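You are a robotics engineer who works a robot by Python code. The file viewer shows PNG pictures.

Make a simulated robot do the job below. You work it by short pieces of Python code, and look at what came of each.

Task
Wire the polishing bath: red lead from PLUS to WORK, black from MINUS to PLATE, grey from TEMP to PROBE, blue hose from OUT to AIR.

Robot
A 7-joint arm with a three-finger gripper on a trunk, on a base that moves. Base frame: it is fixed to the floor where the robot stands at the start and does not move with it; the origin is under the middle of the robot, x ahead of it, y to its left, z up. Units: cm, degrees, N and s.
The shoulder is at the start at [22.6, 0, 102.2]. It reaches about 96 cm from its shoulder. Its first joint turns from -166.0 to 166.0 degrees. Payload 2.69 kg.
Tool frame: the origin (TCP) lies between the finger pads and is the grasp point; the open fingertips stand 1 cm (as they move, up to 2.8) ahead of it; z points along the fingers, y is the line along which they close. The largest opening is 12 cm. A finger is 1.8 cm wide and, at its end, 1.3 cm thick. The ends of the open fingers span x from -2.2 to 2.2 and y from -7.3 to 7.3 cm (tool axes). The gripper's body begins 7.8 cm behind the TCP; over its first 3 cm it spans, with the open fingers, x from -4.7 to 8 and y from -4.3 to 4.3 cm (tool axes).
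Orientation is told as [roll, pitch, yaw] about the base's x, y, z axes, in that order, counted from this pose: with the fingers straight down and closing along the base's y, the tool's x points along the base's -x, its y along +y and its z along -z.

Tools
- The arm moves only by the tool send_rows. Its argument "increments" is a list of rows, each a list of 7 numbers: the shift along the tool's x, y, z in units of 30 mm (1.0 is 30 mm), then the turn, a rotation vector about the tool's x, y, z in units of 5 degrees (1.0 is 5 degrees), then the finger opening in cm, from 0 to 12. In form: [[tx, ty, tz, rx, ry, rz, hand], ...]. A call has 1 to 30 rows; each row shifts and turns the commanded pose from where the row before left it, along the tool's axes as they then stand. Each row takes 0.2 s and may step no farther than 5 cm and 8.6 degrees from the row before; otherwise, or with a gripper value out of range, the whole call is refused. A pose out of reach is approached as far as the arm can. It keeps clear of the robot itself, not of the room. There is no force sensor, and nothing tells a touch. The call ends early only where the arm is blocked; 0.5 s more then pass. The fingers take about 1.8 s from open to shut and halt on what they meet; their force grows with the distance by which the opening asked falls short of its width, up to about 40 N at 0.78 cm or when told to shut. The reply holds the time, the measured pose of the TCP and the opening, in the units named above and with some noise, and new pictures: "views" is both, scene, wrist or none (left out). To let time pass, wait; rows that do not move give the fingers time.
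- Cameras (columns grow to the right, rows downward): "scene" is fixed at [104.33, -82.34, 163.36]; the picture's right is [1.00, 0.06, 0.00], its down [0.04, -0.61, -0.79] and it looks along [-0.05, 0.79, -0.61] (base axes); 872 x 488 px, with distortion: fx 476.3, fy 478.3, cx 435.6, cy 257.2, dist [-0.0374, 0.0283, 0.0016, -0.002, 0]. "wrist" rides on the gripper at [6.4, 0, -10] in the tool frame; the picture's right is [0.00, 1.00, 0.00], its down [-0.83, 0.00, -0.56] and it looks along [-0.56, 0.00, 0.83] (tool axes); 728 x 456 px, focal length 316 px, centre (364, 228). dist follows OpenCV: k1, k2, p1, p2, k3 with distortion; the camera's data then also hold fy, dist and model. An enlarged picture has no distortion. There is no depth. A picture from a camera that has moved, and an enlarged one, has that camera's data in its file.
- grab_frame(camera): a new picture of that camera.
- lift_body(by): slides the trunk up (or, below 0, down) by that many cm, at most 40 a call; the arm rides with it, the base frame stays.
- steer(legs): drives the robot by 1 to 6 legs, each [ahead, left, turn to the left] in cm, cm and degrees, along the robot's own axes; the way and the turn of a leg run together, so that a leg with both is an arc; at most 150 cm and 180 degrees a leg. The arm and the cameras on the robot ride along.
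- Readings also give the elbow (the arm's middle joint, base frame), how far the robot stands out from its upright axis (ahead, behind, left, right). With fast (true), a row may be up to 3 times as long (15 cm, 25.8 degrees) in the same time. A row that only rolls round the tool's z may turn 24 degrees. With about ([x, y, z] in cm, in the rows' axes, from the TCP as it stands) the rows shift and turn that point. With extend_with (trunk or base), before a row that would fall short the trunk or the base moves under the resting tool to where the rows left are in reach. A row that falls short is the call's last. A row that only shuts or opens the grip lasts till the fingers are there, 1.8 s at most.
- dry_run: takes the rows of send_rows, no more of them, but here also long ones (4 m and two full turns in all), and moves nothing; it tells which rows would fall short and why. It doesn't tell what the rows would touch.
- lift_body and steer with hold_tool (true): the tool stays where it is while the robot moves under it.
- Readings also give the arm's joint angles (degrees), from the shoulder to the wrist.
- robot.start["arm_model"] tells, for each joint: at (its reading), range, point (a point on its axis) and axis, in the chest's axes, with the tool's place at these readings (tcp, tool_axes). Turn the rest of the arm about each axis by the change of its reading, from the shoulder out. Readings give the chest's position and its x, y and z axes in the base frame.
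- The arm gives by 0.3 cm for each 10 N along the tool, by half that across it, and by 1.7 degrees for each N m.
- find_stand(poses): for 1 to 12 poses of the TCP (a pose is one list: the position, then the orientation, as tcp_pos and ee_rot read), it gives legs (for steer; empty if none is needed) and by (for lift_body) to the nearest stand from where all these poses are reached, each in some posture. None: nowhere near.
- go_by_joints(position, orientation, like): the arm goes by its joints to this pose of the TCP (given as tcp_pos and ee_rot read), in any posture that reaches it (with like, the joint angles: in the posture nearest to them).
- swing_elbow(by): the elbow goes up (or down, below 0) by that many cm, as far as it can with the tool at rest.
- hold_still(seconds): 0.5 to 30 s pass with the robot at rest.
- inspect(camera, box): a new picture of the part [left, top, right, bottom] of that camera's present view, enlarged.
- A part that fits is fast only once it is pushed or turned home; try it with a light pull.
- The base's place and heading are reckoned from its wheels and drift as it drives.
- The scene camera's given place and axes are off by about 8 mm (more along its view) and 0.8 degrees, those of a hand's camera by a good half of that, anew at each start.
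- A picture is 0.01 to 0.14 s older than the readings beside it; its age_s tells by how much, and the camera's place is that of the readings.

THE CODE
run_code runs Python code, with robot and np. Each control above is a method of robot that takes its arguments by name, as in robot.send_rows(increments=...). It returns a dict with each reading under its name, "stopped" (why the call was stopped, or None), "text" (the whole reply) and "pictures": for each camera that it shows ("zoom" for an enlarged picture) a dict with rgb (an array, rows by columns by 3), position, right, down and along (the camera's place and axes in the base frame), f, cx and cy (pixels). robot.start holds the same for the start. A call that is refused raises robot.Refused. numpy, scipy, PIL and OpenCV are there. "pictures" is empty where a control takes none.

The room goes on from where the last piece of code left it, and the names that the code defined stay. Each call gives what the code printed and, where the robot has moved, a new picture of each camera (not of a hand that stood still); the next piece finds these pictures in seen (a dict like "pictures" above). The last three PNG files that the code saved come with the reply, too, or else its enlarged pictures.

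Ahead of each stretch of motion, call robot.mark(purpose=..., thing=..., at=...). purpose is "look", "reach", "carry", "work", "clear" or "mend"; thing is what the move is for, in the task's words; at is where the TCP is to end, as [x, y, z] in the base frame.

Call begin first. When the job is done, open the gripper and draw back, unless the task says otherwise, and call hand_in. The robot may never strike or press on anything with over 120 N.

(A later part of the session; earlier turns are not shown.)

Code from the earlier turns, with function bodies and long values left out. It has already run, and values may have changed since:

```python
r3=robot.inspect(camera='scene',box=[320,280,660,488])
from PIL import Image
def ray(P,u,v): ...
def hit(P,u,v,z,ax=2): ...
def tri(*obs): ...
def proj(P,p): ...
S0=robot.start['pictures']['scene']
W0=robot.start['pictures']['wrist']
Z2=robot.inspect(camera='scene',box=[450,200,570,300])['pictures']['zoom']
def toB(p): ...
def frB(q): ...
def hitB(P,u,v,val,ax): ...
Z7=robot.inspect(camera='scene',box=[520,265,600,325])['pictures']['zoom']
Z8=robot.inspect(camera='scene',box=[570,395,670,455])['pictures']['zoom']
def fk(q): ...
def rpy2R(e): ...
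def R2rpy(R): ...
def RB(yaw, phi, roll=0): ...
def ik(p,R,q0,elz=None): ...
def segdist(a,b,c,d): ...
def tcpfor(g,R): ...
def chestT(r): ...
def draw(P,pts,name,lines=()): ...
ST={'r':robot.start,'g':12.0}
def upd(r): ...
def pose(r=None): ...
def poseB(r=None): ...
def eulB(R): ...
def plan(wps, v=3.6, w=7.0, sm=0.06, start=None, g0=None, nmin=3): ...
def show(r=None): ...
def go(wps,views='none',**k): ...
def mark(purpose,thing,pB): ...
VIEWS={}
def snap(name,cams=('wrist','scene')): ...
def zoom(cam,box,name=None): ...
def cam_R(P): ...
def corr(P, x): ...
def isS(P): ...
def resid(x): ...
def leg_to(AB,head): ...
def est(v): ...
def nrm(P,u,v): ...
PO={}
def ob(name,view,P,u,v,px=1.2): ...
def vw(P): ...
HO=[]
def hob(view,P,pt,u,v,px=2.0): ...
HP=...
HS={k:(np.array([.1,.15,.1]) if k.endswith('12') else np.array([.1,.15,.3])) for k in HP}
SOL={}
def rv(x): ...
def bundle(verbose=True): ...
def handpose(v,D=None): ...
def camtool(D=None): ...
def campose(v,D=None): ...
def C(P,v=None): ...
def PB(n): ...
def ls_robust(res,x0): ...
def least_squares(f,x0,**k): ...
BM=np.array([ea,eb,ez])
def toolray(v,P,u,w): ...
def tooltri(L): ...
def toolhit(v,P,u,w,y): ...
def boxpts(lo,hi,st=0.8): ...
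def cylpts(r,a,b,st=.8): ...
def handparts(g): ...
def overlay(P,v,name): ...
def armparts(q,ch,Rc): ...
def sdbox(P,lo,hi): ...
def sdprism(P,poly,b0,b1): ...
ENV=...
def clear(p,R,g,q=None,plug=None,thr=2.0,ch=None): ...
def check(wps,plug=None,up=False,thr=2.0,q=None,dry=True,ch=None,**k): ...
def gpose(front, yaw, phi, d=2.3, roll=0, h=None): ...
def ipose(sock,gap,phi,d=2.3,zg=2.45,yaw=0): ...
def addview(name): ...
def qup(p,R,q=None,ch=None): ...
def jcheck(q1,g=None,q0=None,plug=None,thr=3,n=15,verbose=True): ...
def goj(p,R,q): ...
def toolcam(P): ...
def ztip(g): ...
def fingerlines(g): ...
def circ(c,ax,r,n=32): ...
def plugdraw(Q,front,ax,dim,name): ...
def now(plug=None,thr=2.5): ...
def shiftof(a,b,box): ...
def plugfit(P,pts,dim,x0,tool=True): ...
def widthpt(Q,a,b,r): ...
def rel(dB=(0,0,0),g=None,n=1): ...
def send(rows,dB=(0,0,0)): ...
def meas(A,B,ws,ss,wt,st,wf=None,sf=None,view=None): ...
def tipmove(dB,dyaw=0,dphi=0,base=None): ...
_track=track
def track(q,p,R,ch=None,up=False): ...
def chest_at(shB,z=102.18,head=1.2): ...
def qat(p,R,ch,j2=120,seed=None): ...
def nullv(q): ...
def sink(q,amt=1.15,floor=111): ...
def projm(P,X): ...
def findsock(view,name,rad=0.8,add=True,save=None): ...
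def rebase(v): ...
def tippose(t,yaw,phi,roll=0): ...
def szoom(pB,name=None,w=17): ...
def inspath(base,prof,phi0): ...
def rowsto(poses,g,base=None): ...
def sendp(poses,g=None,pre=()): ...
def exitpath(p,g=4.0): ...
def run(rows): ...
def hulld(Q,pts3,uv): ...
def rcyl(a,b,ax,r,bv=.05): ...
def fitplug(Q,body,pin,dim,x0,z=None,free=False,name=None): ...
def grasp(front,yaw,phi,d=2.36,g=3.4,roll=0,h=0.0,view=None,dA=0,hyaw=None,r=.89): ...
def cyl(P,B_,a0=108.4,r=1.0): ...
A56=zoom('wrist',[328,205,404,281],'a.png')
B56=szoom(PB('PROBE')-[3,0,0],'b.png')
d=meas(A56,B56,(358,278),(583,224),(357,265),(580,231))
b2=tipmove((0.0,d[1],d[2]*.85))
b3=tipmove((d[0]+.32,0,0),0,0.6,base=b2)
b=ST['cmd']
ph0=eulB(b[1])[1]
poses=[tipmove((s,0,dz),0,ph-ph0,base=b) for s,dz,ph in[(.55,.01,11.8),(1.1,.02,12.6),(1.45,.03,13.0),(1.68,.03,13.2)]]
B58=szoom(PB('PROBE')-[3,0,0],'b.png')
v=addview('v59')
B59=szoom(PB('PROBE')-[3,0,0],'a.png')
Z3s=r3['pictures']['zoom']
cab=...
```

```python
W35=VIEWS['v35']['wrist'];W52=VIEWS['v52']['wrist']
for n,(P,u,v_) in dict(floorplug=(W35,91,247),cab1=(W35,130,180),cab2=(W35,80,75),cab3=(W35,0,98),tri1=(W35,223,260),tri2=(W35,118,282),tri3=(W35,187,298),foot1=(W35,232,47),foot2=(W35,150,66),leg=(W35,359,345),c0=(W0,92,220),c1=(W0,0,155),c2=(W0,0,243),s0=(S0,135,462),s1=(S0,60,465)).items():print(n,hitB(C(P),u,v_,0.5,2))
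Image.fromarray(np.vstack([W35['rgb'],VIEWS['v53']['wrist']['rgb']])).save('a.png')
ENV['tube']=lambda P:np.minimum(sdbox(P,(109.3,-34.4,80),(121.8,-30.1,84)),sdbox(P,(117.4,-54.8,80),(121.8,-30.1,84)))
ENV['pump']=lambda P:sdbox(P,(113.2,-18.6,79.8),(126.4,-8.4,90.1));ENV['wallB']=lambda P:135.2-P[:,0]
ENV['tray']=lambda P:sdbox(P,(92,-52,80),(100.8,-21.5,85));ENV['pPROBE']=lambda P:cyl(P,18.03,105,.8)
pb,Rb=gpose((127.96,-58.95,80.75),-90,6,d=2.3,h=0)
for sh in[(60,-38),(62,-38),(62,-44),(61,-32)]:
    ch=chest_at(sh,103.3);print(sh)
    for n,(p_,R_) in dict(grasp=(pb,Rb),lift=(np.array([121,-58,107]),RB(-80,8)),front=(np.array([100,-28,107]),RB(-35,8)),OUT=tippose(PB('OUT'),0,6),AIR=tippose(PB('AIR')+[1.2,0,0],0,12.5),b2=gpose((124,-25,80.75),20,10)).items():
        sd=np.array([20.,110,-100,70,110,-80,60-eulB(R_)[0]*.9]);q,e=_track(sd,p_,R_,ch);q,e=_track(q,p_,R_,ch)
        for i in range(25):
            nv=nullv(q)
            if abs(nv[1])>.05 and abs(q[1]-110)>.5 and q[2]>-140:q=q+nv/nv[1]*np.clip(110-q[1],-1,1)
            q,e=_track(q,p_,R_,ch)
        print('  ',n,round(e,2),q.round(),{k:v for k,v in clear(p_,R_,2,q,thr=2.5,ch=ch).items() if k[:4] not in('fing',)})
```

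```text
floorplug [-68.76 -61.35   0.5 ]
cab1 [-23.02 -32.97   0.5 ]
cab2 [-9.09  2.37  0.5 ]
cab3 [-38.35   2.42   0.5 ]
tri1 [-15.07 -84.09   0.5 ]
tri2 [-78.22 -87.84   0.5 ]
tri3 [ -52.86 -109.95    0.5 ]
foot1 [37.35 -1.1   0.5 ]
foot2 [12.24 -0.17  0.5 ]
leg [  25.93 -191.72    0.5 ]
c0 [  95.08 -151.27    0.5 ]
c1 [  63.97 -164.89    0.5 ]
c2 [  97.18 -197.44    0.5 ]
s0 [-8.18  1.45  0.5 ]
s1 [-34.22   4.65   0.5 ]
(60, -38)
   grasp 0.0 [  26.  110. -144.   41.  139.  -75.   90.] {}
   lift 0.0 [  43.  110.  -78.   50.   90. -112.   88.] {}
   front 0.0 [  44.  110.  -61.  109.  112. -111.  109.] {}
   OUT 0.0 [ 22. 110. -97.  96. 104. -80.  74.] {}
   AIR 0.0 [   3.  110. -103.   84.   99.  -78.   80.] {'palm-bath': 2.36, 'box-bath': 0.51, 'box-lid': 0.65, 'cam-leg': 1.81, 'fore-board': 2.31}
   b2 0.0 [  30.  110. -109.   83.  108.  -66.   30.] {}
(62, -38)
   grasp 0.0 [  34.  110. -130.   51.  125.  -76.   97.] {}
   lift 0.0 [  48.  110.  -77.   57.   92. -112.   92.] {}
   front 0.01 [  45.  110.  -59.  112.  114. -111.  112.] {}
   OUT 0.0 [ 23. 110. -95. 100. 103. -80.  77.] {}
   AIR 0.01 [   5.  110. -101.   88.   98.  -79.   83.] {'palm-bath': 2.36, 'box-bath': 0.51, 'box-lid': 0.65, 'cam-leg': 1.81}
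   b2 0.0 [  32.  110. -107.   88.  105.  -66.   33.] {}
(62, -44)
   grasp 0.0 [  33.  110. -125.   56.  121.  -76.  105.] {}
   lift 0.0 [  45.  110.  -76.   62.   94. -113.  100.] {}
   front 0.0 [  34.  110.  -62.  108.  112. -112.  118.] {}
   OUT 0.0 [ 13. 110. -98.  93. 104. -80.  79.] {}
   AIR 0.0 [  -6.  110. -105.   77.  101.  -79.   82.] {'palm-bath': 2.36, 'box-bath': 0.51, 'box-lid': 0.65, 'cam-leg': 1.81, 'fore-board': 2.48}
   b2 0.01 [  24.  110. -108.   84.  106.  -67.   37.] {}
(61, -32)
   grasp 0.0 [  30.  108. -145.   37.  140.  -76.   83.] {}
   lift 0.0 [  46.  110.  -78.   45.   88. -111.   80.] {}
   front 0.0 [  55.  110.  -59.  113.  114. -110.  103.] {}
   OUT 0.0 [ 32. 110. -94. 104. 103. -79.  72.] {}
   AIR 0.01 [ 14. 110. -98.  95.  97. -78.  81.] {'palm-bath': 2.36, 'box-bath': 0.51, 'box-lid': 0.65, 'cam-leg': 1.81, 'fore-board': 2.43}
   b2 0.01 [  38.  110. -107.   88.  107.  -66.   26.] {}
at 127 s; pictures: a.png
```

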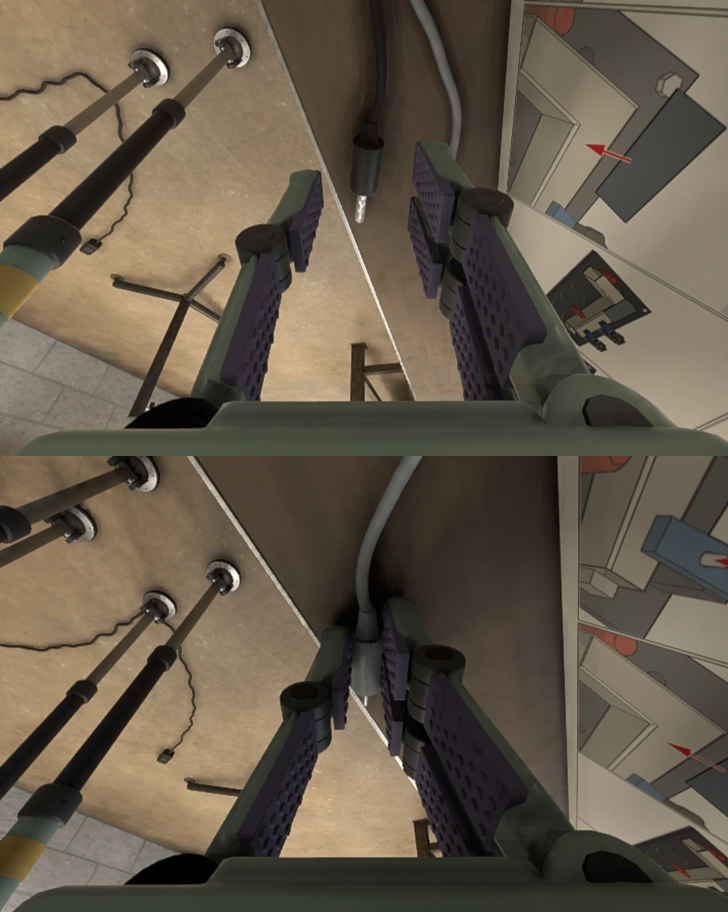

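```python
import inspect as _i
import dis
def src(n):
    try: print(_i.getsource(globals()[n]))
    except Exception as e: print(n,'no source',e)
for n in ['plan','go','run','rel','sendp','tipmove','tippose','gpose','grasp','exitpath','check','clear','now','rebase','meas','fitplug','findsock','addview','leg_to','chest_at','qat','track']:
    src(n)
```

```text
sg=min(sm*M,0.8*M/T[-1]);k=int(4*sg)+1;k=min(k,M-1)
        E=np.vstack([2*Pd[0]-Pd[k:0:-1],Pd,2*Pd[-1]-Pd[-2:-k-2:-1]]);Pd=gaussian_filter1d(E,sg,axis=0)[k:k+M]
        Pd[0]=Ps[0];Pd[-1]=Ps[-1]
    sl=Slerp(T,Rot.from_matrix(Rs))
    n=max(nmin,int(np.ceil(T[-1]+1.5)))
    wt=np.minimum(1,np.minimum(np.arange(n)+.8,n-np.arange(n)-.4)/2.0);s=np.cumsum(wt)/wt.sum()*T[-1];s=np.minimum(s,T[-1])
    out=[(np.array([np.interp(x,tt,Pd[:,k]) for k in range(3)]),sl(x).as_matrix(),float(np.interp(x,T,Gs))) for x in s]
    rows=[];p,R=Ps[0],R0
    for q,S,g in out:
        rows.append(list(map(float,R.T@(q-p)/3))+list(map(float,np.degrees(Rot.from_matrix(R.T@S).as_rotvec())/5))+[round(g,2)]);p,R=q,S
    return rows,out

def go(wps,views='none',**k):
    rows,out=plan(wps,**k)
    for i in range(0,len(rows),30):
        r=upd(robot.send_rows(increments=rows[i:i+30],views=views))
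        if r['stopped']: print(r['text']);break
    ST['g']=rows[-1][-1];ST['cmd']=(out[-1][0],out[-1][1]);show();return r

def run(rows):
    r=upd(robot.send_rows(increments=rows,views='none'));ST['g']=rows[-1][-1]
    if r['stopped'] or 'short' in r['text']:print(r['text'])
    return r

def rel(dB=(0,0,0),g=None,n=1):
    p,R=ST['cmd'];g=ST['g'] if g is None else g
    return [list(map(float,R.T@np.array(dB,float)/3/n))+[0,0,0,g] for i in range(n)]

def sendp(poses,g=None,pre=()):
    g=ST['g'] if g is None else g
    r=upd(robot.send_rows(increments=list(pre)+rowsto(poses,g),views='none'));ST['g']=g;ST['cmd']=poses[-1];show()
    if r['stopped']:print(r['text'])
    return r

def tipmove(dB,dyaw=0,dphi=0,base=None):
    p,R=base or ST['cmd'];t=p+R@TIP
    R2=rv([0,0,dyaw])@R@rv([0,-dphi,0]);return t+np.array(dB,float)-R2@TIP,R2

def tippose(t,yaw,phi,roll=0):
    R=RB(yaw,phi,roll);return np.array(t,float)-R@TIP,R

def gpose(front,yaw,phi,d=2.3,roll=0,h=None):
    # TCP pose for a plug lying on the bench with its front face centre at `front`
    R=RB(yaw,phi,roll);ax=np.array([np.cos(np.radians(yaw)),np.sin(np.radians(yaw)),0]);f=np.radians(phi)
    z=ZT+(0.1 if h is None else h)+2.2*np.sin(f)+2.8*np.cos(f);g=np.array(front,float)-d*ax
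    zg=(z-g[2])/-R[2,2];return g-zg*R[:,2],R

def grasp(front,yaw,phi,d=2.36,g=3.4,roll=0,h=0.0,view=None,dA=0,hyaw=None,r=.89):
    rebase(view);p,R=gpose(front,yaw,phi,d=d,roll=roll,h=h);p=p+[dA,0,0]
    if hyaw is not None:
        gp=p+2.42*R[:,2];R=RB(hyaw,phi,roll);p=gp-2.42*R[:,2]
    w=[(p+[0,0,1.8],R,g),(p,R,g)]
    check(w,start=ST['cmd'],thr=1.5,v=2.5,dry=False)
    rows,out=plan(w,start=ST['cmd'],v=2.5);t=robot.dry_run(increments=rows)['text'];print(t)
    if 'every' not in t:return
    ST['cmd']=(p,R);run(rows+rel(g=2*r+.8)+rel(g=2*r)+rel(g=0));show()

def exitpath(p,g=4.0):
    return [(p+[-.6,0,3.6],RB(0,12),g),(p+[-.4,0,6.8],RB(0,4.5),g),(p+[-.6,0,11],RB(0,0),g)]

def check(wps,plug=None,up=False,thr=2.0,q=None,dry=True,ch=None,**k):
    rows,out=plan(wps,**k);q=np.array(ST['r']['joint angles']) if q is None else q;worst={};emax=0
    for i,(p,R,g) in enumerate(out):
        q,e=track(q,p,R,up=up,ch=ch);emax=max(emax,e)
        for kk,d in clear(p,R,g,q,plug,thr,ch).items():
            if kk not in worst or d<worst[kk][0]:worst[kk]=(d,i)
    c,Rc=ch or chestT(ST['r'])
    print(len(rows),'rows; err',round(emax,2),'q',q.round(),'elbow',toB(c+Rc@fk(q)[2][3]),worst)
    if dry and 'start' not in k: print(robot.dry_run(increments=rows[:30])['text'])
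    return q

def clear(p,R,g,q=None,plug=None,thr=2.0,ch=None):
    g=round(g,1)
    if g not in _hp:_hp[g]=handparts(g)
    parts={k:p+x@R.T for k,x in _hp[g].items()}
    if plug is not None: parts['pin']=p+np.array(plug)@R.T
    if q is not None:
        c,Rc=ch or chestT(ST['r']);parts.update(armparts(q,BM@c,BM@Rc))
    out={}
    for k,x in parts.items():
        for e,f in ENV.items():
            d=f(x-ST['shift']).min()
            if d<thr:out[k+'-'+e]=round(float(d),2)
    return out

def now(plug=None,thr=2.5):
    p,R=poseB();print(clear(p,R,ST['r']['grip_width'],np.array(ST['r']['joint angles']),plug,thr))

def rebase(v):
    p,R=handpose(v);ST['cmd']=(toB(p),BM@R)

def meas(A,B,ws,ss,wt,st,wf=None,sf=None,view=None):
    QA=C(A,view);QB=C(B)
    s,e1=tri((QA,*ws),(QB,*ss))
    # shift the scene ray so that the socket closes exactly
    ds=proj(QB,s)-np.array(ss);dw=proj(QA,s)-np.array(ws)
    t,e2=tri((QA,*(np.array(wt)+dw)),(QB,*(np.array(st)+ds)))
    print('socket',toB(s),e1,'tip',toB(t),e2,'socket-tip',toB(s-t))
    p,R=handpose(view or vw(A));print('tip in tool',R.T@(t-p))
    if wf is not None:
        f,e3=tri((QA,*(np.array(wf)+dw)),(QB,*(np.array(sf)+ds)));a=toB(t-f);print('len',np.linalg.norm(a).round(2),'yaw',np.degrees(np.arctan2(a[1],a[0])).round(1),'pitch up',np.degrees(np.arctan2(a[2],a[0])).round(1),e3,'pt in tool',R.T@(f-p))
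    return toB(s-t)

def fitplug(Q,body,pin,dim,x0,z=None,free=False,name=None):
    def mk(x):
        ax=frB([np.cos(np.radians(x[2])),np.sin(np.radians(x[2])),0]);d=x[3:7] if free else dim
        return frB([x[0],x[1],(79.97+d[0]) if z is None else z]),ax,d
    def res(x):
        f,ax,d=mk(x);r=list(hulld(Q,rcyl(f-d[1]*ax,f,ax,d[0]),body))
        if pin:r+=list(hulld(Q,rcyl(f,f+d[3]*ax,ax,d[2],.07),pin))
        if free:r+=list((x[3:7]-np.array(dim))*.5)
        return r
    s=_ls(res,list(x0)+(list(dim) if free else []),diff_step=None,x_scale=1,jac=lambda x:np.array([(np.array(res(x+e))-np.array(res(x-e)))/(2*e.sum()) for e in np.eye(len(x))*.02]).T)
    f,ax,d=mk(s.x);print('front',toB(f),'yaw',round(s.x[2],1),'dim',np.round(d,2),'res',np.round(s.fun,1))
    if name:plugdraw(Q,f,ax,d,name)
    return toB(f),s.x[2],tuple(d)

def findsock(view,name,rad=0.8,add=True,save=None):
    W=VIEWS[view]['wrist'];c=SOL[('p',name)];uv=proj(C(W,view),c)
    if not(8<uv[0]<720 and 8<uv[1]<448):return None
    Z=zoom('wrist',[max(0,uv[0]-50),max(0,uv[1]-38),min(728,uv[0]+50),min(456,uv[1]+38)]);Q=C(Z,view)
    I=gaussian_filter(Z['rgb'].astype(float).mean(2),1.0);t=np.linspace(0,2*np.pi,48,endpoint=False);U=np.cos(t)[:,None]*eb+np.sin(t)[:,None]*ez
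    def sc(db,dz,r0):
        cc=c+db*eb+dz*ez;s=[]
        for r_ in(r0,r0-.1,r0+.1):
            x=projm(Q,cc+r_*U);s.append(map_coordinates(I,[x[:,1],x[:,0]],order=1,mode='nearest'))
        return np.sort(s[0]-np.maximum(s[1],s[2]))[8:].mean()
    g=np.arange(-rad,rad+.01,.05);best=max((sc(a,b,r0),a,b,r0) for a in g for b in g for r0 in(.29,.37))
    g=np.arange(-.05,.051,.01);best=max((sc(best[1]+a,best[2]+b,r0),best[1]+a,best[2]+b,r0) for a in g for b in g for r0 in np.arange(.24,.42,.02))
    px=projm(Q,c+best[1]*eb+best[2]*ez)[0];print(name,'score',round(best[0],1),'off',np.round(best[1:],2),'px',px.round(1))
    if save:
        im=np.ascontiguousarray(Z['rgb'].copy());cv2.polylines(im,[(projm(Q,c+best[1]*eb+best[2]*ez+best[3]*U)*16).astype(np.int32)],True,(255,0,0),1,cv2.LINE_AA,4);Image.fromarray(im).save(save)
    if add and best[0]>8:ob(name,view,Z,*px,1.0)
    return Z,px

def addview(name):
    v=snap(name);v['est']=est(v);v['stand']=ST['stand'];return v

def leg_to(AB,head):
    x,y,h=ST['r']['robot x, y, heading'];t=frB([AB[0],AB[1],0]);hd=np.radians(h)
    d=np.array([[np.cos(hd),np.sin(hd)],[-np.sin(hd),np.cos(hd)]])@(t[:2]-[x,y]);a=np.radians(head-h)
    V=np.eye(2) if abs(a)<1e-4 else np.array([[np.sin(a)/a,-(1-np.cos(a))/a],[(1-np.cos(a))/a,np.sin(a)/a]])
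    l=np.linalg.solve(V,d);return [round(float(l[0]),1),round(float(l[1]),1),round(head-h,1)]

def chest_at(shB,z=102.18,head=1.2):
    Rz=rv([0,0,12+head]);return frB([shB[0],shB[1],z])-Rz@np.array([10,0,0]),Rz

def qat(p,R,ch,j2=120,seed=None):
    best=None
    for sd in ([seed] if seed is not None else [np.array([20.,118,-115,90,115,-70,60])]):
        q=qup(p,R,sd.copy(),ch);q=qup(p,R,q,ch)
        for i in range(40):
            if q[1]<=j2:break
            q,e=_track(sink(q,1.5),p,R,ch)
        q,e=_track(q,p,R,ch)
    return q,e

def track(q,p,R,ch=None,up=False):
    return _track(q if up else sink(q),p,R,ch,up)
at 127 s; pictures: none, as the robot has not moved
```

```python
r1=robot.grab_frame(camera='scene'); r2=robot.grab_frame(camera='wrist')
from PIL import Image
Image.fromarray(r1['pictures']['scene']['rgb']).save('s.png'); Image.fromarray(r2['pictures']['wrist']['rgb']).save('w.png')
print(r1['text'])
print(ST)
```

```text
taken
{'r': {'stopped': None, 'text': "time: 126.9\ntcp_pos: [104.0, 40.56, 87.34]\nee_rot: [0.2, -12.6, 12.6]\ngrip_width: 1.39\njoint angles: [52.2, 106.4, -92.5, 104.1, 95.4, -75.8, 53.4]\nelbow: [80.34, 8.48, 113.12]\njoints allow a turn about the tool's z of: [120.0, -220.0]\ntrunk travel left (down, up): [-60.9, 0.4]\nrobot x, y, heading: [28.93, 22.32, 13.4]\nstands out: [79.9, 30.6, 30.6, 32.7]\nchest position: [41.55, 24.94, 103.35]\nchest axes: [[0.9719, 0.2353, -0.0002], [-0.2353, 0.9719, -0.0001], [0.0002, 0.0002, 1.0]]", 'time': 126.9, 'tcp_pos': [104.0, 40.56, 87.34], 'ee_rot': [0.2, -12.6, 12.6], 'grip_width': 1.39, 'joint angles': [52.2, 106.4, -92.5, 104.1, 95.4, -75.8, 53.4], 'elbow': [80.34, 8.48, 113.12], "joints allow a turn about the tool's z of": [120.0, -220.0], 'trunk travel left (down, up)': [-60.9, 0.4],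 'robot x, y, heading': [28.93, 22.32, 13.4], 'stands out': [79.9, 30.6, 30.6, 32.7], 'chest position': [41.55, 24.94, 103.35], 'chest axes': [[0.9719, 0.2353, -0.0002], [-0.2353, 0.9719, -0.0001], [0.0002, 0.0002, 1.0]], 'pictures': {}}, 'g': 0.0, 'cmd': (array([110.07,  18.  ,  87.4 ]), array([[-0.98, -0.01,  0.22],
       [-0.01,  1.  ,  0.  ],
       [-0.22,  0.  , -0.98]])), 'stand': 5, 'shift': array([0., 0., 0.])}
at 127 s; pictures: s.png, w.png
```

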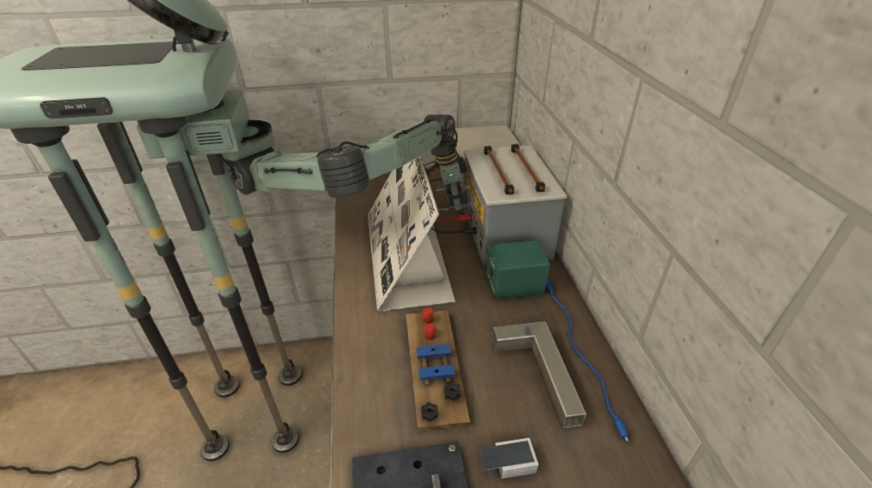

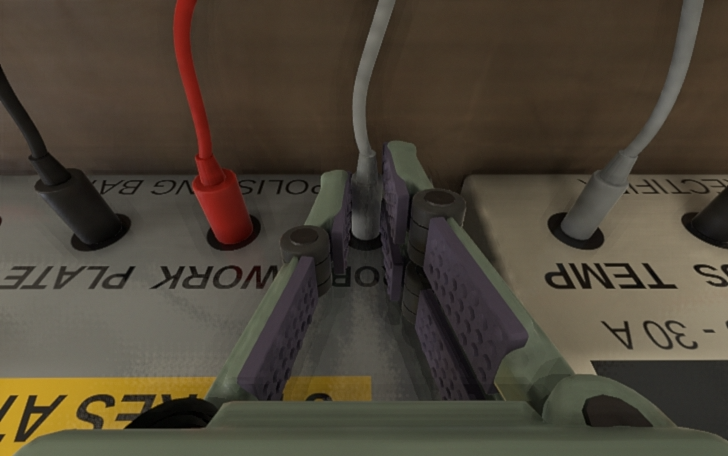

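```python
p=ST['cmd'][0]
w=exitpath(p,3.6)+[(np.array([107,18,106]),RB(15,3),3.6),(np.array([105,17,113]),RB(10,3),3.6)]
q=check(w,start=ST['cmd'],g0=3.6,thr=2.5,sm=.02,dry=False)
rows,out=plan(w,start=ST['cmd'],g0=3.6,sm=.02)
print(robot.dry_run(increments=rows)['text'])
now()
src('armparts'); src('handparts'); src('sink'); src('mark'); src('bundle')
```

```text
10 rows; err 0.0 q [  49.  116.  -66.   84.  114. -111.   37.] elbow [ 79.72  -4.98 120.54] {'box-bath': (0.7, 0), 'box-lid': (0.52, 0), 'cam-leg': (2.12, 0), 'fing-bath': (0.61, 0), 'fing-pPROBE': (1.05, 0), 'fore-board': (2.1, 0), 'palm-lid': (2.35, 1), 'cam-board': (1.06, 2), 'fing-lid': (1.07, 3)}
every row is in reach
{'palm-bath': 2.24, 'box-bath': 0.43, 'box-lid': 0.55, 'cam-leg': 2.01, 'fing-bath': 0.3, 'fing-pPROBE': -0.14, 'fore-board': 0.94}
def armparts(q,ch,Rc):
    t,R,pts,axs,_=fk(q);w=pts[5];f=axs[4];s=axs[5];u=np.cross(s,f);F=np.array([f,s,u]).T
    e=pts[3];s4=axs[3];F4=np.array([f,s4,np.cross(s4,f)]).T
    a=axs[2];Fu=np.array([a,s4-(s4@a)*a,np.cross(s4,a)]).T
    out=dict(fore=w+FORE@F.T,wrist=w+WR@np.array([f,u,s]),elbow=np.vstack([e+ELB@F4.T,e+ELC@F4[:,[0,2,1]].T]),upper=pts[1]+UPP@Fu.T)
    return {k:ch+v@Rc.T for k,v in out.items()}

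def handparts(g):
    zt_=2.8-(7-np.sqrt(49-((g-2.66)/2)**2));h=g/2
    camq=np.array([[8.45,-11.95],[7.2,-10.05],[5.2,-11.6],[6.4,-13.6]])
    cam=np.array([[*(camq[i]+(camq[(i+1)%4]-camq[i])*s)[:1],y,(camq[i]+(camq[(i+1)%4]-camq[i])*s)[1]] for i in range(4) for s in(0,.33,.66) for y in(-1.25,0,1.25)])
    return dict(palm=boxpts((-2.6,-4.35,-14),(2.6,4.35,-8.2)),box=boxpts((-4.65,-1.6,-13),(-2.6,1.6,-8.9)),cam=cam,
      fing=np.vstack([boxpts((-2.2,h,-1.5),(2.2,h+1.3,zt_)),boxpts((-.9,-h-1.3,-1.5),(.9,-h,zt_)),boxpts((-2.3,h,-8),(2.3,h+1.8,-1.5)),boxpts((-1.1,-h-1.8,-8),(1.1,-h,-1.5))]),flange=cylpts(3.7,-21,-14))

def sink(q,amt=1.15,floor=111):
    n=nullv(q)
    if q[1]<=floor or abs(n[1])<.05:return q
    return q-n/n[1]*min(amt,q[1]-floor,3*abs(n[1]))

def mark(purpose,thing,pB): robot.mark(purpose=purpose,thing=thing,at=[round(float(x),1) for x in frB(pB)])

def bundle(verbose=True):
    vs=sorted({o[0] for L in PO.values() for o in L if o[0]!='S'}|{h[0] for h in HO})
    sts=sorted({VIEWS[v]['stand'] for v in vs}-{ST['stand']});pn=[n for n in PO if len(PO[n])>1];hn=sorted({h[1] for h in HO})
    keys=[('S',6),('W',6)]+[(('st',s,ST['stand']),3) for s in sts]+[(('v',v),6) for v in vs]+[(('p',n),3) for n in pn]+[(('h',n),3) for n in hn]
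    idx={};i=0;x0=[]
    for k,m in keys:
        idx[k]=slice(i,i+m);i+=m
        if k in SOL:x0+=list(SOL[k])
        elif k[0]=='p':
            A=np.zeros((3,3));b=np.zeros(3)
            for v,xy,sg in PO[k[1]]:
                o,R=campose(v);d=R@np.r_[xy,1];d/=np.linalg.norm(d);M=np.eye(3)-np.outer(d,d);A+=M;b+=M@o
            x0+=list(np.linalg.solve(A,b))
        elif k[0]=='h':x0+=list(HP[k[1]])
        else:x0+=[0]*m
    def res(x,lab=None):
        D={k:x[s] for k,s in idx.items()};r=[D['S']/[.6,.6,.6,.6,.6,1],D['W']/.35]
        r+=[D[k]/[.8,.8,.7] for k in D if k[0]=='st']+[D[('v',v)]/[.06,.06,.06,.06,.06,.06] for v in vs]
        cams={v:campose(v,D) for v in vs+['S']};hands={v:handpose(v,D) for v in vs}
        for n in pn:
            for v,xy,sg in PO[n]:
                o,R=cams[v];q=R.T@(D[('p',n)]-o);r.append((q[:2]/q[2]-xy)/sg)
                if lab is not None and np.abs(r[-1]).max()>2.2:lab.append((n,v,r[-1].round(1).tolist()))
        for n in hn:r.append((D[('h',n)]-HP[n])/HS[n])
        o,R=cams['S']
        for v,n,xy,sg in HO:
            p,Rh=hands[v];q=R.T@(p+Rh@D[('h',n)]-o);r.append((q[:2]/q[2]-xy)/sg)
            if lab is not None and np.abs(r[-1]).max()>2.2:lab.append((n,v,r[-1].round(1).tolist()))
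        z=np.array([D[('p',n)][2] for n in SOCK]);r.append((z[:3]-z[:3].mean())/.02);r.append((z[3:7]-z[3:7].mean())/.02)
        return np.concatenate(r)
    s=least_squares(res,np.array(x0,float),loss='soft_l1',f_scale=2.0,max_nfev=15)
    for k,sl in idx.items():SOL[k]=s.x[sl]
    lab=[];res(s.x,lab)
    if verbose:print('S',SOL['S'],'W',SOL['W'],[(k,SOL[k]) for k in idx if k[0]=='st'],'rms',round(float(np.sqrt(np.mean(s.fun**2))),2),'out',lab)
at 127 s; pictures: scene, wrist
```

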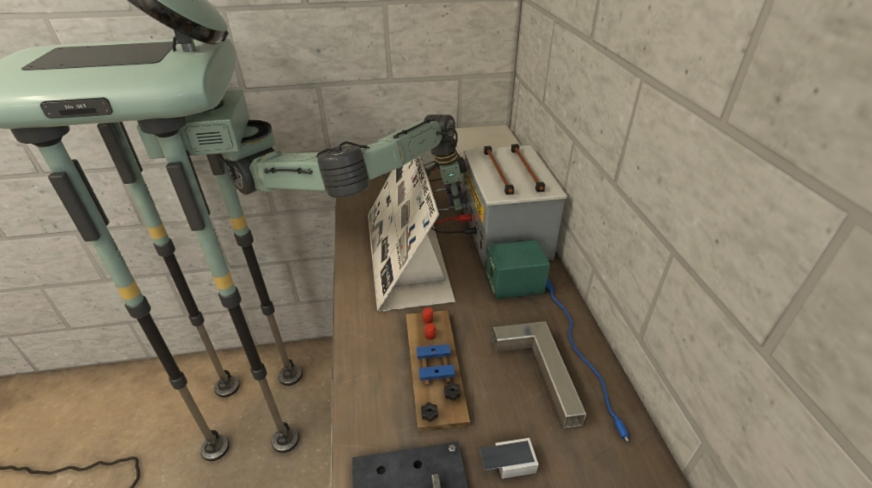

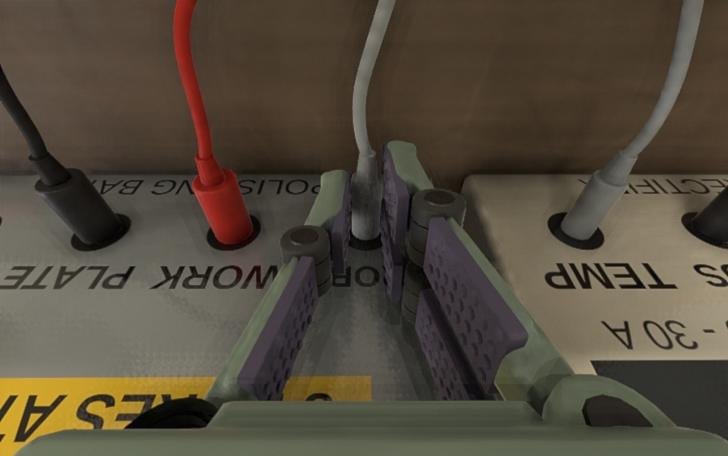

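```python
p=ST['cmd'][0]
w=exitpath(p,3.6)+[(np.array([107.5,17.5,105.5]),RB(-12,0),3.6),(np.array([106,16,112]),RB(-36,0),3.6)]
q=check(w,start=ST['cmd'],g0=3.6,thr=2.5,sm=.02,dry=False)
rows,out=plan(w,start=ST['cmd'],g0=3.6,sm=.02)
t=robot.dry_run(increments=rows)['text'];print(t)
if 'every' in t:
    mark('clear','grey lead plug in PROBE',w[-1][0])
    run(rel(g=3.6)+rows); ST['cmd']=(out[-1][0],out[-1][1]); show(); now()
```

```text
11 rows; err 0.01 q [  48.  119.  -72.   80.  117. -110.   79.] elbow [ 79.53  -4.31 121.57] {'box-bath': (0.7, 0), 'box-lid': (0.51, 0), 'cam-leg': (2.13, 0), 'fing-bath': (0.62, 0), 'fing-pPROBE': (1.07, 0), 'fore-board': (2.14, 0), 'palm-lid': (2.29, 1), 'cam-board': (0.96, 2), 'fing-lid': (1.08, 3)}
every row is in reach
t 130.2 tcpB [106.17  16.08 111.9 ] yaw,phi,roll [-36.5  -0.2   0. ] grip 3.56 q [49.0, 121.3, -75.2, 79.6, 120.0, -108.0, 77.8] elbowB [ 78.71  -3.56 122.45] chestB [ 45.83  15.71 103.17] stopped None
{}
at 130 s; pictures: scene, wrist
```

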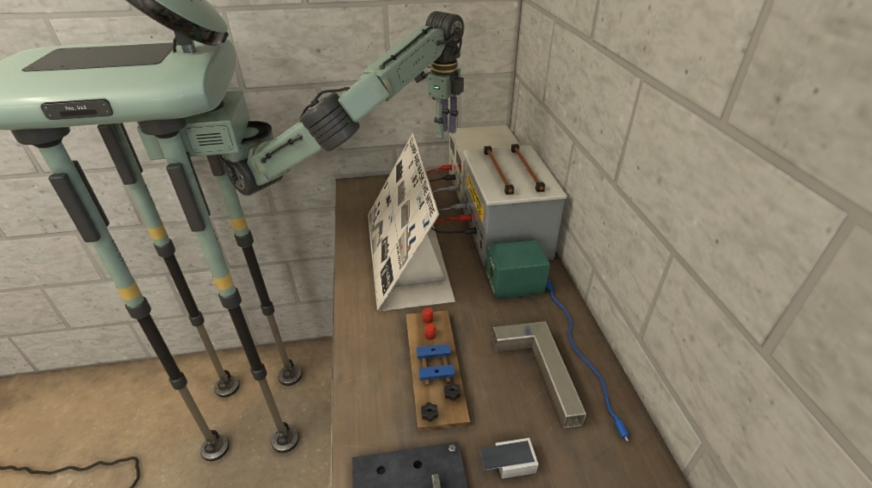

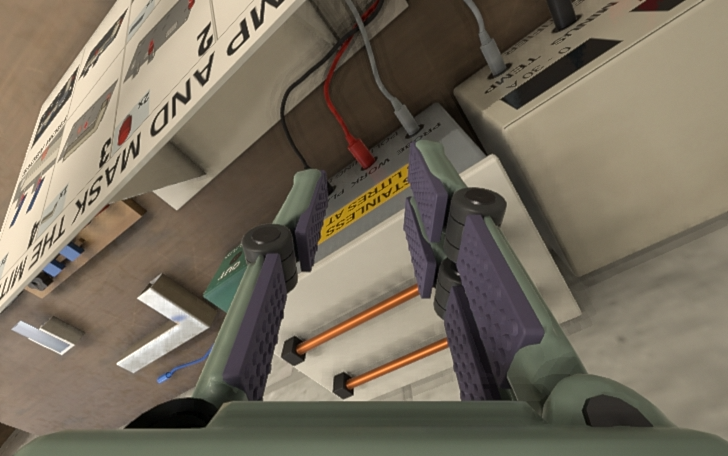

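```python
TIPb=np.array([-3.4,0,3.05])
def tp(t,yaw,phi,T=TIPb):
    R=RB(yaw,phi);return np.array(t,float)-R@T,R
poses={'grasp':gpose((127.96,-58.95,80.77),-90,6,d=2.3),
 'lift':(np.array([123,-58,107.]),RB(-80,6)),
 'arc':(np.array([100,-28,107.]),RB(0,6)),
 'OUTpre':tp(PB('OUT')-[.6,0,0],0,6),'OUTin':tp(PB('OUT')+[1,0,0],0,6),
 'g2':gpose((124,-25,80.77),0,10,d=2.4),
 'AIRpre':tp(PB('AIR')-[.6,0,0],0,9.5),'AIRin':tp(PB('AIR')+[1,0,0],0,13)}
for sh in [(61,-30),(61,-34),(61,-38),(61,-42),(58,-36)]:
    ch=chest_at(sh,103.2,1.4);print(sh)
    for k,(p,R) in poses.items():
        q,e=qat(p,R,ch,j2=115)
        print('  ',k,round(e,2),q.round(),{a:b for a,b in clear(p,R,1.5,q,None,3,ch).items() if a.split('-')[0] in('fore','wrist','elbow','upper')})
```

```text
(61, -30)
   grasp 0.0 [  30.  106. -147.   32.  142.  -78.   80.] {}
   lift 0.0 [  36.  115. -102.   22.  104. -106.   67.] {}
   arc 0.0 [  63.  114.  -61.  113.  119. -102.   61.] {}
   OUTpre 0.0 [ 35. 115. -98. 106. 107. -75.  70.] {}
   OUTin 0.0 [ 34. 114. -98. 103. 106. -76.  68.] {}
   g2 0.0 [  37.  114. -111.   89.  108.  -64.   47.] {}
   AIRpre 0.0 [  17.  114. -101.   98.  103.  -75.   79.] {'fore-board': 2.7, 'wrist-board': 2.8}
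   AIRin 0.0 [  17.  114. -101.   98.  100.  -74.   81.] {'fore-board': 2.48, 'wrist-board': 2.76}
(61, -34)
   grasp 0.0 [  29.  110. -147.   41.  142.  -75.   86.] {}
   lift 0.0 [  40.  114.  -92.   36.  100. -107.   77.] {}
   arc 0.0 [  56.  114.  -61.  112.  118. -103.   67.] {}
   OUTpre 0.0 [ 29. 114. -98. 103. 106. -76.  73.] {}
   OUTin 0.0 [ 27. 114. -99.  99. 107. -76.  70.] {}
   g2 0.0 [  32.  114. -112.   88.  108.  -64.   50.] {}
   AIRpre 0.0 [  10.  115. -104.   92.  105.  -75.   80.] {'fore-board': 2.77, 'wrist-board': 2.81}
   AIRin 0.0 [  10.  115. -105.   92.  102.  -73.   81.] {'fore-board': 2.56, 'wrist-board': 2.78}
(61, -38)
   grasp 0.0 [  27.  113. -147.   47.  142.  -73.   91.] {}
   lift 0.0 [  41.  115.  -90.   43.  102. -107.   84.] {}
   arc 0.0 [  49.  114.  -62.  111.  117. -103.   72.] {}
   OUTpre 0.0 [ 22. 114. -99.  99. 107. -76.  75.] {}
   OUTin 0.0 [  21.  114. -101.   95.  108.  -76.   72.] {}
   g2 0.0 [  27.  114. -114.   86.  109.  -64.   53.] {}
   AIRpre 0.0 [   3.  114. -106.   86.  106.  -75.   80.] {'fore-board': 2.75, 'wrist-board': 2.81}
   AIRin 0.0 [   3.  114. -107.   86.  103.  -74.   81.] {'fore-board': 2.54, 'wrist-board': 2.78}
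(61, -42)
   grasp 0.0 [  25.  115. -147.   51.  142.  -71.   95.] {}
   lift 0.0 [  40.  115.  -88.   48.  101. -108.   91.] {}
   arc 0.0 [  42.  114.  -63.  109.  116. -104.   76.] {}
   OUTpre 0.0 [  16.  114. -102.   94.  108.  -76.   76.] {}
   OUTin 0.0 [  14.  115. -104.   91.  110.  -75.   73.] {}
   g2 0.0 [  22.  114. -114.   83.  110.  -65.   56.] {}
   AIRpre 0.0 [  -4.  114. -110.   79.  109.  -75.   79.] {'fore-board': 2.69, 'wrist-board': 2.8}
   AIRin 0.0 [  -4.  114. -111.   79.  105.  -74.   80.] {'fore-board': 2.46, 'wrist-board': 2.75}
(58, -36)
   grasp 0.0 [  20.   99. -147.   15.  142.  -85.   80.] {}
   lift 0.29 [  22.  118. -147.   14.  144. -103.   65.] {}
   arc 0.0 [  51.  114.  -64.  107.  116. -103.   66.] {}
   OUTpre 0.0 [  23.  114. -102.   95.  108.  -75.   69.] {}
   OUTin 0.0 [  22.  115. -104.   91.  110.  -75.   66.] {}
   g2 0.0 [  25.  114. -117.   79.  113.  -64.   47.] {}
   AIRpre 0.0 [   5.  115. -108.   83.  108.  -74.   75.] {'fore-board': 2.49, 'wrist-board': 2.73}
   AIRin 0.0 [   5.  115. -109.   83.  105.  -72.   76.] {'fore-board': 2.18, 'wrist-board': 2.63}
at 130 s; pictures: none, as the robot has not moved
```

```python
leg=leg_to((38.4,-40.5),13.4);print(leg)
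mark('reach','blue hose plug',(111.2,-39.6,111.9))
r=upd(robot.steer(legs=[leg]));print(r['text']);show()
```

```text
[4.1, -56.4, 0.0]
time: 135.1
tcp_pos: [117.65, -17.44, 111.63]
ee_rot: [0.0, 0.3, -24.8]
grip_width: 3.56
joint angles: [49.0, 121.3, -75.2, 79.7, 120.0, -108.0, 77.7]
elbow: [95.15, -42.62, 122.7]
trunk travel left (down, up): [-60.8, 0.5]
robot x, y, heading: [46.52, -32.53, 13.3]
stands out: [78.1, 30.6, 30.6, 30.6]
chest position: [58.73, -29.7, 103.09]
chest axes: [[0.9737, 0.2278, 0.0001], [-0.2278, 0.9737, -0.0002], [-0.0002, 0.0002, 1.0]]
t 135.1 tcpB [111.45 -41.52 111.63] yaw,phi,roll [-36.8  -0.3   0. ] grip 3.56 q [49.0, 121.3, -75.2, 79.7, 120.0, -108.0, 77.7] elbowB [ 84.21 -61.47 122.7 ] chestB [ 51.27 -41.26 103.09] stopped None
at 135 s; pictures: scene, wrist
```

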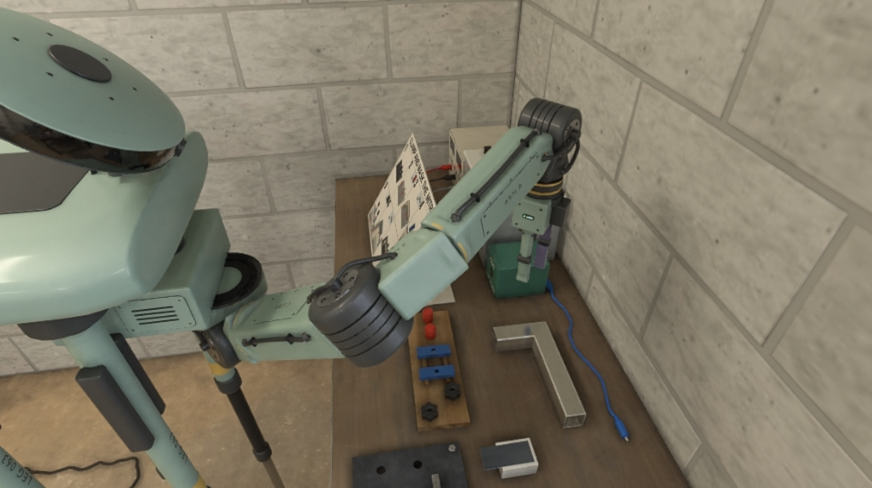

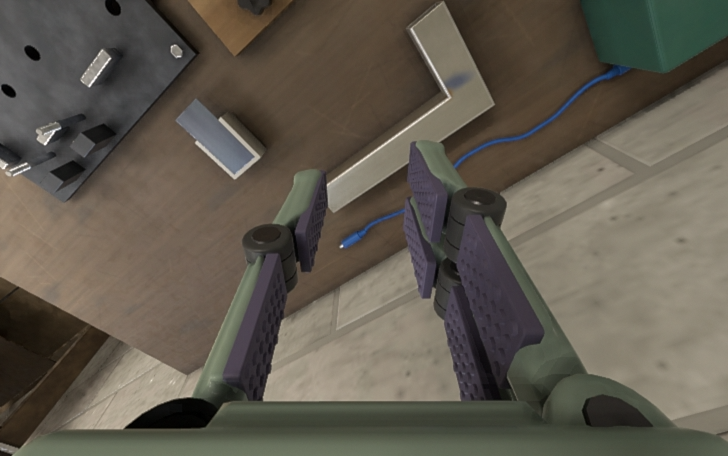

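```python
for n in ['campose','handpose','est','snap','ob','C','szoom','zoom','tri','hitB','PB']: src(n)
print({n:[o[0] for o in L] for n,L in PO.items()})
print(HP,HS,[(h[0],h[1]) for h in HO][-12:])
print({k:np.round(v,2) for k,v in SOL.items() if k[0] in('st','S','W')})
print({n:toB(SOL[('p',n)]).round(2) for n in PO if ('p',n) in SOL})
```

```text
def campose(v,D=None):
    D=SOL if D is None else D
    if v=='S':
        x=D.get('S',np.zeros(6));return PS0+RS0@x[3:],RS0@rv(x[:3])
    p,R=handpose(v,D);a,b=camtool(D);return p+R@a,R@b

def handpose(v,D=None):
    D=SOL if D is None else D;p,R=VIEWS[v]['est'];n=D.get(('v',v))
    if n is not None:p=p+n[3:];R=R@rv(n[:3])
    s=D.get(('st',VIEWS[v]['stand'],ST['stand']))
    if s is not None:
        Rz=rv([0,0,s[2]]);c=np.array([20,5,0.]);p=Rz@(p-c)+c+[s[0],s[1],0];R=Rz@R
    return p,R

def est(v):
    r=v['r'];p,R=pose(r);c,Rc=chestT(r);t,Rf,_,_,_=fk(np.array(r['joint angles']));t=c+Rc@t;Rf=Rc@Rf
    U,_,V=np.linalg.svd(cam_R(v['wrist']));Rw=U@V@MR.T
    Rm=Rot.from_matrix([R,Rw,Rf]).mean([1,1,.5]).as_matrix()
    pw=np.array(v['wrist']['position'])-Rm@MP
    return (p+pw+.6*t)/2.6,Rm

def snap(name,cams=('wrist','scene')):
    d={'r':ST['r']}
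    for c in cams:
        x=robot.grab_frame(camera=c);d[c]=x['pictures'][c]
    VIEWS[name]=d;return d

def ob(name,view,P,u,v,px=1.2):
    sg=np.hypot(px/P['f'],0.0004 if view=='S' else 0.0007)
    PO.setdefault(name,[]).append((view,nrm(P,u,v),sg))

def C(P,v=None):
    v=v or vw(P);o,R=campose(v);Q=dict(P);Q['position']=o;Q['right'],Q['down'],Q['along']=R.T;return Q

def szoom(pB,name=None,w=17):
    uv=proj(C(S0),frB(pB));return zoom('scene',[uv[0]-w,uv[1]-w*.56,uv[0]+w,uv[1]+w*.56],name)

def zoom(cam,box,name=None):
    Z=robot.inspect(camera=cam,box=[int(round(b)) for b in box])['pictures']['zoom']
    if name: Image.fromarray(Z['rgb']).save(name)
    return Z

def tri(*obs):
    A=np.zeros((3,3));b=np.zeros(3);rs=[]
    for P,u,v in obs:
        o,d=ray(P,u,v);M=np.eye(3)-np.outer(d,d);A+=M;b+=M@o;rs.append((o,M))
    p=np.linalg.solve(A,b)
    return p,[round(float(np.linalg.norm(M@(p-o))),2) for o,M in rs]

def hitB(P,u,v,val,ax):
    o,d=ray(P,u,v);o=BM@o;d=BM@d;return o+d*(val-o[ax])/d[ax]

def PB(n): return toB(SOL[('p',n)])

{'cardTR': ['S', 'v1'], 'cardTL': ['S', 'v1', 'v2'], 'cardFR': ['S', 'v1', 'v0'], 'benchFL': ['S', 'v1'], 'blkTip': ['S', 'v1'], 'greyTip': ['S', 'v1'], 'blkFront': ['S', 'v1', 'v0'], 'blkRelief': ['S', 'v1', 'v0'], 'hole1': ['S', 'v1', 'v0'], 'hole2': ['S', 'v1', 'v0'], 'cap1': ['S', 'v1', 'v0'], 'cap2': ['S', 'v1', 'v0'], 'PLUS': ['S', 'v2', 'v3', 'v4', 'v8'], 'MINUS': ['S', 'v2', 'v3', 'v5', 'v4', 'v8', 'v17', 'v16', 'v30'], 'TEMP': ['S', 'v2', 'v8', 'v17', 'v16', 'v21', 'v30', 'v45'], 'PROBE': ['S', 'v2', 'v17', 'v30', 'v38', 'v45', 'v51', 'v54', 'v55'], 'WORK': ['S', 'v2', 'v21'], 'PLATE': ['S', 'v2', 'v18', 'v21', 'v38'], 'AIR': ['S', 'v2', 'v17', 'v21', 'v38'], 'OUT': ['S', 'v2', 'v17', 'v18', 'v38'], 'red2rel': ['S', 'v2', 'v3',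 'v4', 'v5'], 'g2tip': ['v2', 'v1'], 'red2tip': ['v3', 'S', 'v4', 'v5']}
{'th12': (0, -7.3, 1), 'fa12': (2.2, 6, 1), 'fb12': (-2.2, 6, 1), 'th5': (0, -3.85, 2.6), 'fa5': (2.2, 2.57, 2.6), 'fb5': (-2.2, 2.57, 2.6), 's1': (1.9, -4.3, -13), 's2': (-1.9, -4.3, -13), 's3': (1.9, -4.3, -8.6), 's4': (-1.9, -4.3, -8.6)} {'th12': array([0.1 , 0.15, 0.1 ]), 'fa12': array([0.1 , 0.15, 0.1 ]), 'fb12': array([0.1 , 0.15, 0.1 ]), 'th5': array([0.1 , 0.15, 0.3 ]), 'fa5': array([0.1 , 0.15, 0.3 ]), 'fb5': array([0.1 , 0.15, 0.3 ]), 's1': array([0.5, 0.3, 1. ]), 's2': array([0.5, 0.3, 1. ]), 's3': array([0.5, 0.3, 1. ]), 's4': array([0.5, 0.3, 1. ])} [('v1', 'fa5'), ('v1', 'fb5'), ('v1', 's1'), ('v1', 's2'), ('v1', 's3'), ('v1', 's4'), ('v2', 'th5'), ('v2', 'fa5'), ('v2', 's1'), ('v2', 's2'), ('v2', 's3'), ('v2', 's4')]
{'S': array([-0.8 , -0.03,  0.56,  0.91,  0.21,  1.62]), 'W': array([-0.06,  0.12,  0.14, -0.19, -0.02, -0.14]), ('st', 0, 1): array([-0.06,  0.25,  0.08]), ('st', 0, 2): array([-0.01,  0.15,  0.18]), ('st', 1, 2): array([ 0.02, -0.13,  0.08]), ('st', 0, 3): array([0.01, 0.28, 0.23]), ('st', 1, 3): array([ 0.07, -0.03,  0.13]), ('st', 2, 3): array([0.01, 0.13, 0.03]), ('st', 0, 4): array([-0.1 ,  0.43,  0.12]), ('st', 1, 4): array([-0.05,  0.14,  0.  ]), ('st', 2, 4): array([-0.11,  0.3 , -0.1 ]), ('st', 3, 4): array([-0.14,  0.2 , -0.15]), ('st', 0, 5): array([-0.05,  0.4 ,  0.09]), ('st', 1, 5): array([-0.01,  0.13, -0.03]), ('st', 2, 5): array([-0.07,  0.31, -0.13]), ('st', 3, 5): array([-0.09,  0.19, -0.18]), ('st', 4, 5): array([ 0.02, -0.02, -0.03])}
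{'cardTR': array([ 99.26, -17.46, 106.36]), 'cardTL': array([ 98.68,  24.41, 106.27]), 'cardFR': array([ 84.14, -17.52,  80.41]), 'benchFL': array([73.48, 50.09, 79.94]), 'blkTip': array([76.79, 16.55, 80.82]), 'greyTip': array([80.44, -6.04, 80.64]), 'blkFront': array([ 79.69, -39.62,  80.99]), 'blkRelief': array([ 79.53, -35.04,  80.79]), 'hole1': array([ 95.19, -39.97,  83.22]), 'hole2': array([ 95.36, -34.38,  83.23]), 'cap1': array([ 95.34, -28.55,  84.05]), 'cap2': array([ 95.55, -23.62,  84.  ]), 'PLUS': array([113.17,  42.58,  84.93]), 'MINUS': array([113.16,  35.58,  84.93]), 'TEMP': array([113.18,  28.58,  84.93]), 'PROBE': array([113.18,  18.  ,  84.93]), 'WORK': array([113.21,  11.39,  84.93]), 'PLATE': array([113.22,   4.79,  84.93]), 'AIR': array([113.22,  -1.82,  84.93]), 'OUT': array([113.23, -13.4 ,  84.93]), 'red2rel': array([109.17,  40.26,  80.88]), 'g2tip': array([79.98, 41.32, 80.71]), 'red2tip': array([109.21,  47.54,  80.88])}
at 135 s; pictures: none, as the robot has not moved
```

```python
for s in range(5): SOL[('st',s,6)]=SOL[('st',s,5)].copy()
SOL[('st',5,6)]=np.zeros(3)
ST['stand']=6
addview('v60')
Aw=zoom('wrist',[300,0,520,260],'a.png'); As=zoom('scene',[480,310,650,450],'b.png')
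Aw2=zoom('wrist',[130,20,290,190],'c.png')
print(Aw['rgb'].shape,As['rgb'].shape,Aw2['rgb'].shape)
```

```text
(456, 728, 3) (487, 872, 3) (456, 728, 3)
at 135 s; pictures: a.png, b.png, c.png
```

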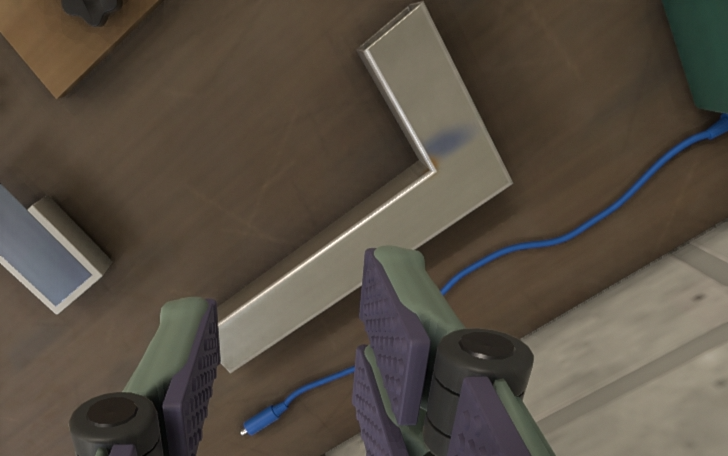

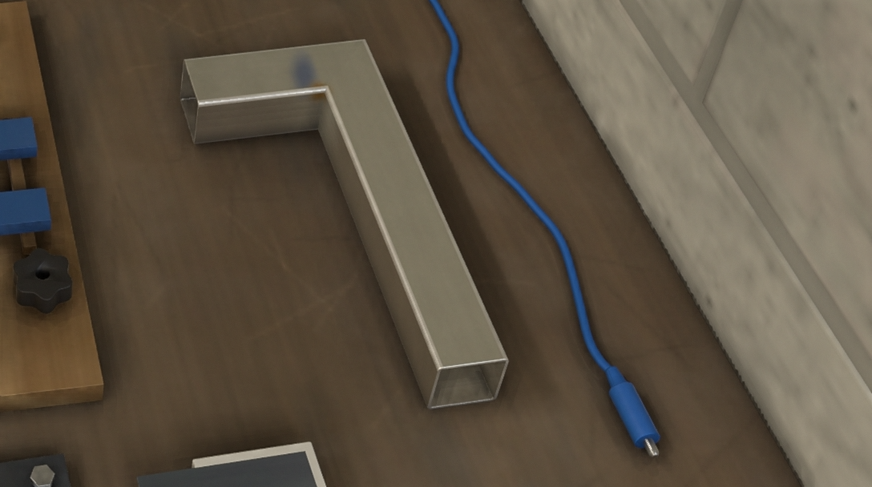

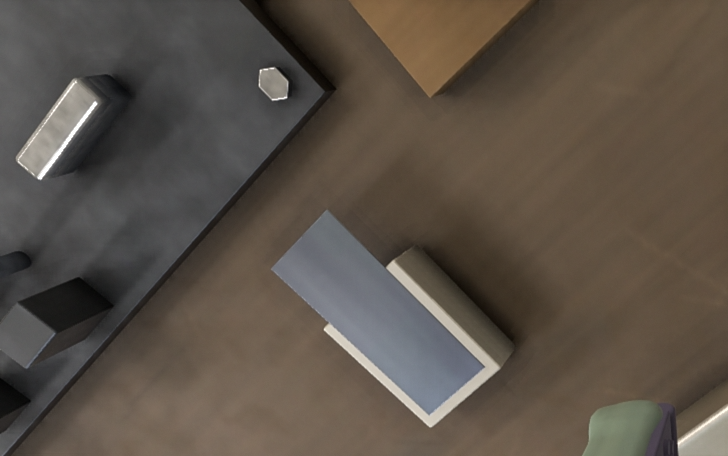

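```python
L={'tubeO':((512,183),(366,41)),'tubeI':((434,170),(327,89)),'tubeS1':((421,3),(185,60)),'tubeS2':((362,50),(198,102)),'tubeL':((230,372),(507,359)),'trayC':((57,97),(102,385)),'blueTip':((242,434),(655,453))}
for n,(w_,s_) in L.items():
    ob(n,'v60',Aw,*w_,1.8);ob(n,'S',As,*s_,1.8)
ob('bolt','v60',Aw2,273,83,1.5);ob('bolt','S',As,42,474,1.5)
bundle()
print({n:PB(n).round(2) for n in list(L)+['bolt','OUT','AIR']})
Zs=zoom('scene',[608,414,640,446],'a.png');Zw=zoom('wrist',[325,220,385,258],'b.png')
```

```text
S [-0.79 -0.37  0.29  1.87  0.23  1.62] W [-0.04  0.11  0.14 -0.19 -0.   -0.16] [(('st', 0, 6), array([ 0.25, -0.15,  0.5 ])), (('st', 1, 6), array([ 0.26, -0.35,  0.34])), (('st', 2, 6), array([ 0.21, -0.21,  0.24])), (('st', 3, 6), array([ 0.18, -0.29,  0.19])), (('st', 4, 6), array([ 0.07,  0.02, -0.01])), (('st', 5, 6), array([0.05, 0.03, 0.01]))] rms 0.32 out []
{'tubeO': array([122.07, -30.49,  83.36]), 'tubeI': array([118.19, -34.26,  83.52]), 'tubeS1': array([109.82, -30.65,  83.77]), 'tubeS2': array([109.69, -34.52,  84.06]), 'tubeL': array([121.81, -54.63,  83.7 ]), 'trayC': array([100.28, -51.39,  81.31]), 'blueTip': array([128.8 , -59.39,  80.58]), 'bolt': array([ 96.1 , -56.22,  81.58]), 'OUT': array([113.5 , -13.36,  84.95]), 'AIR': array([113.41,  -1.77,  84.95])}
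at 135 s; pictures: a.png, b.png
```

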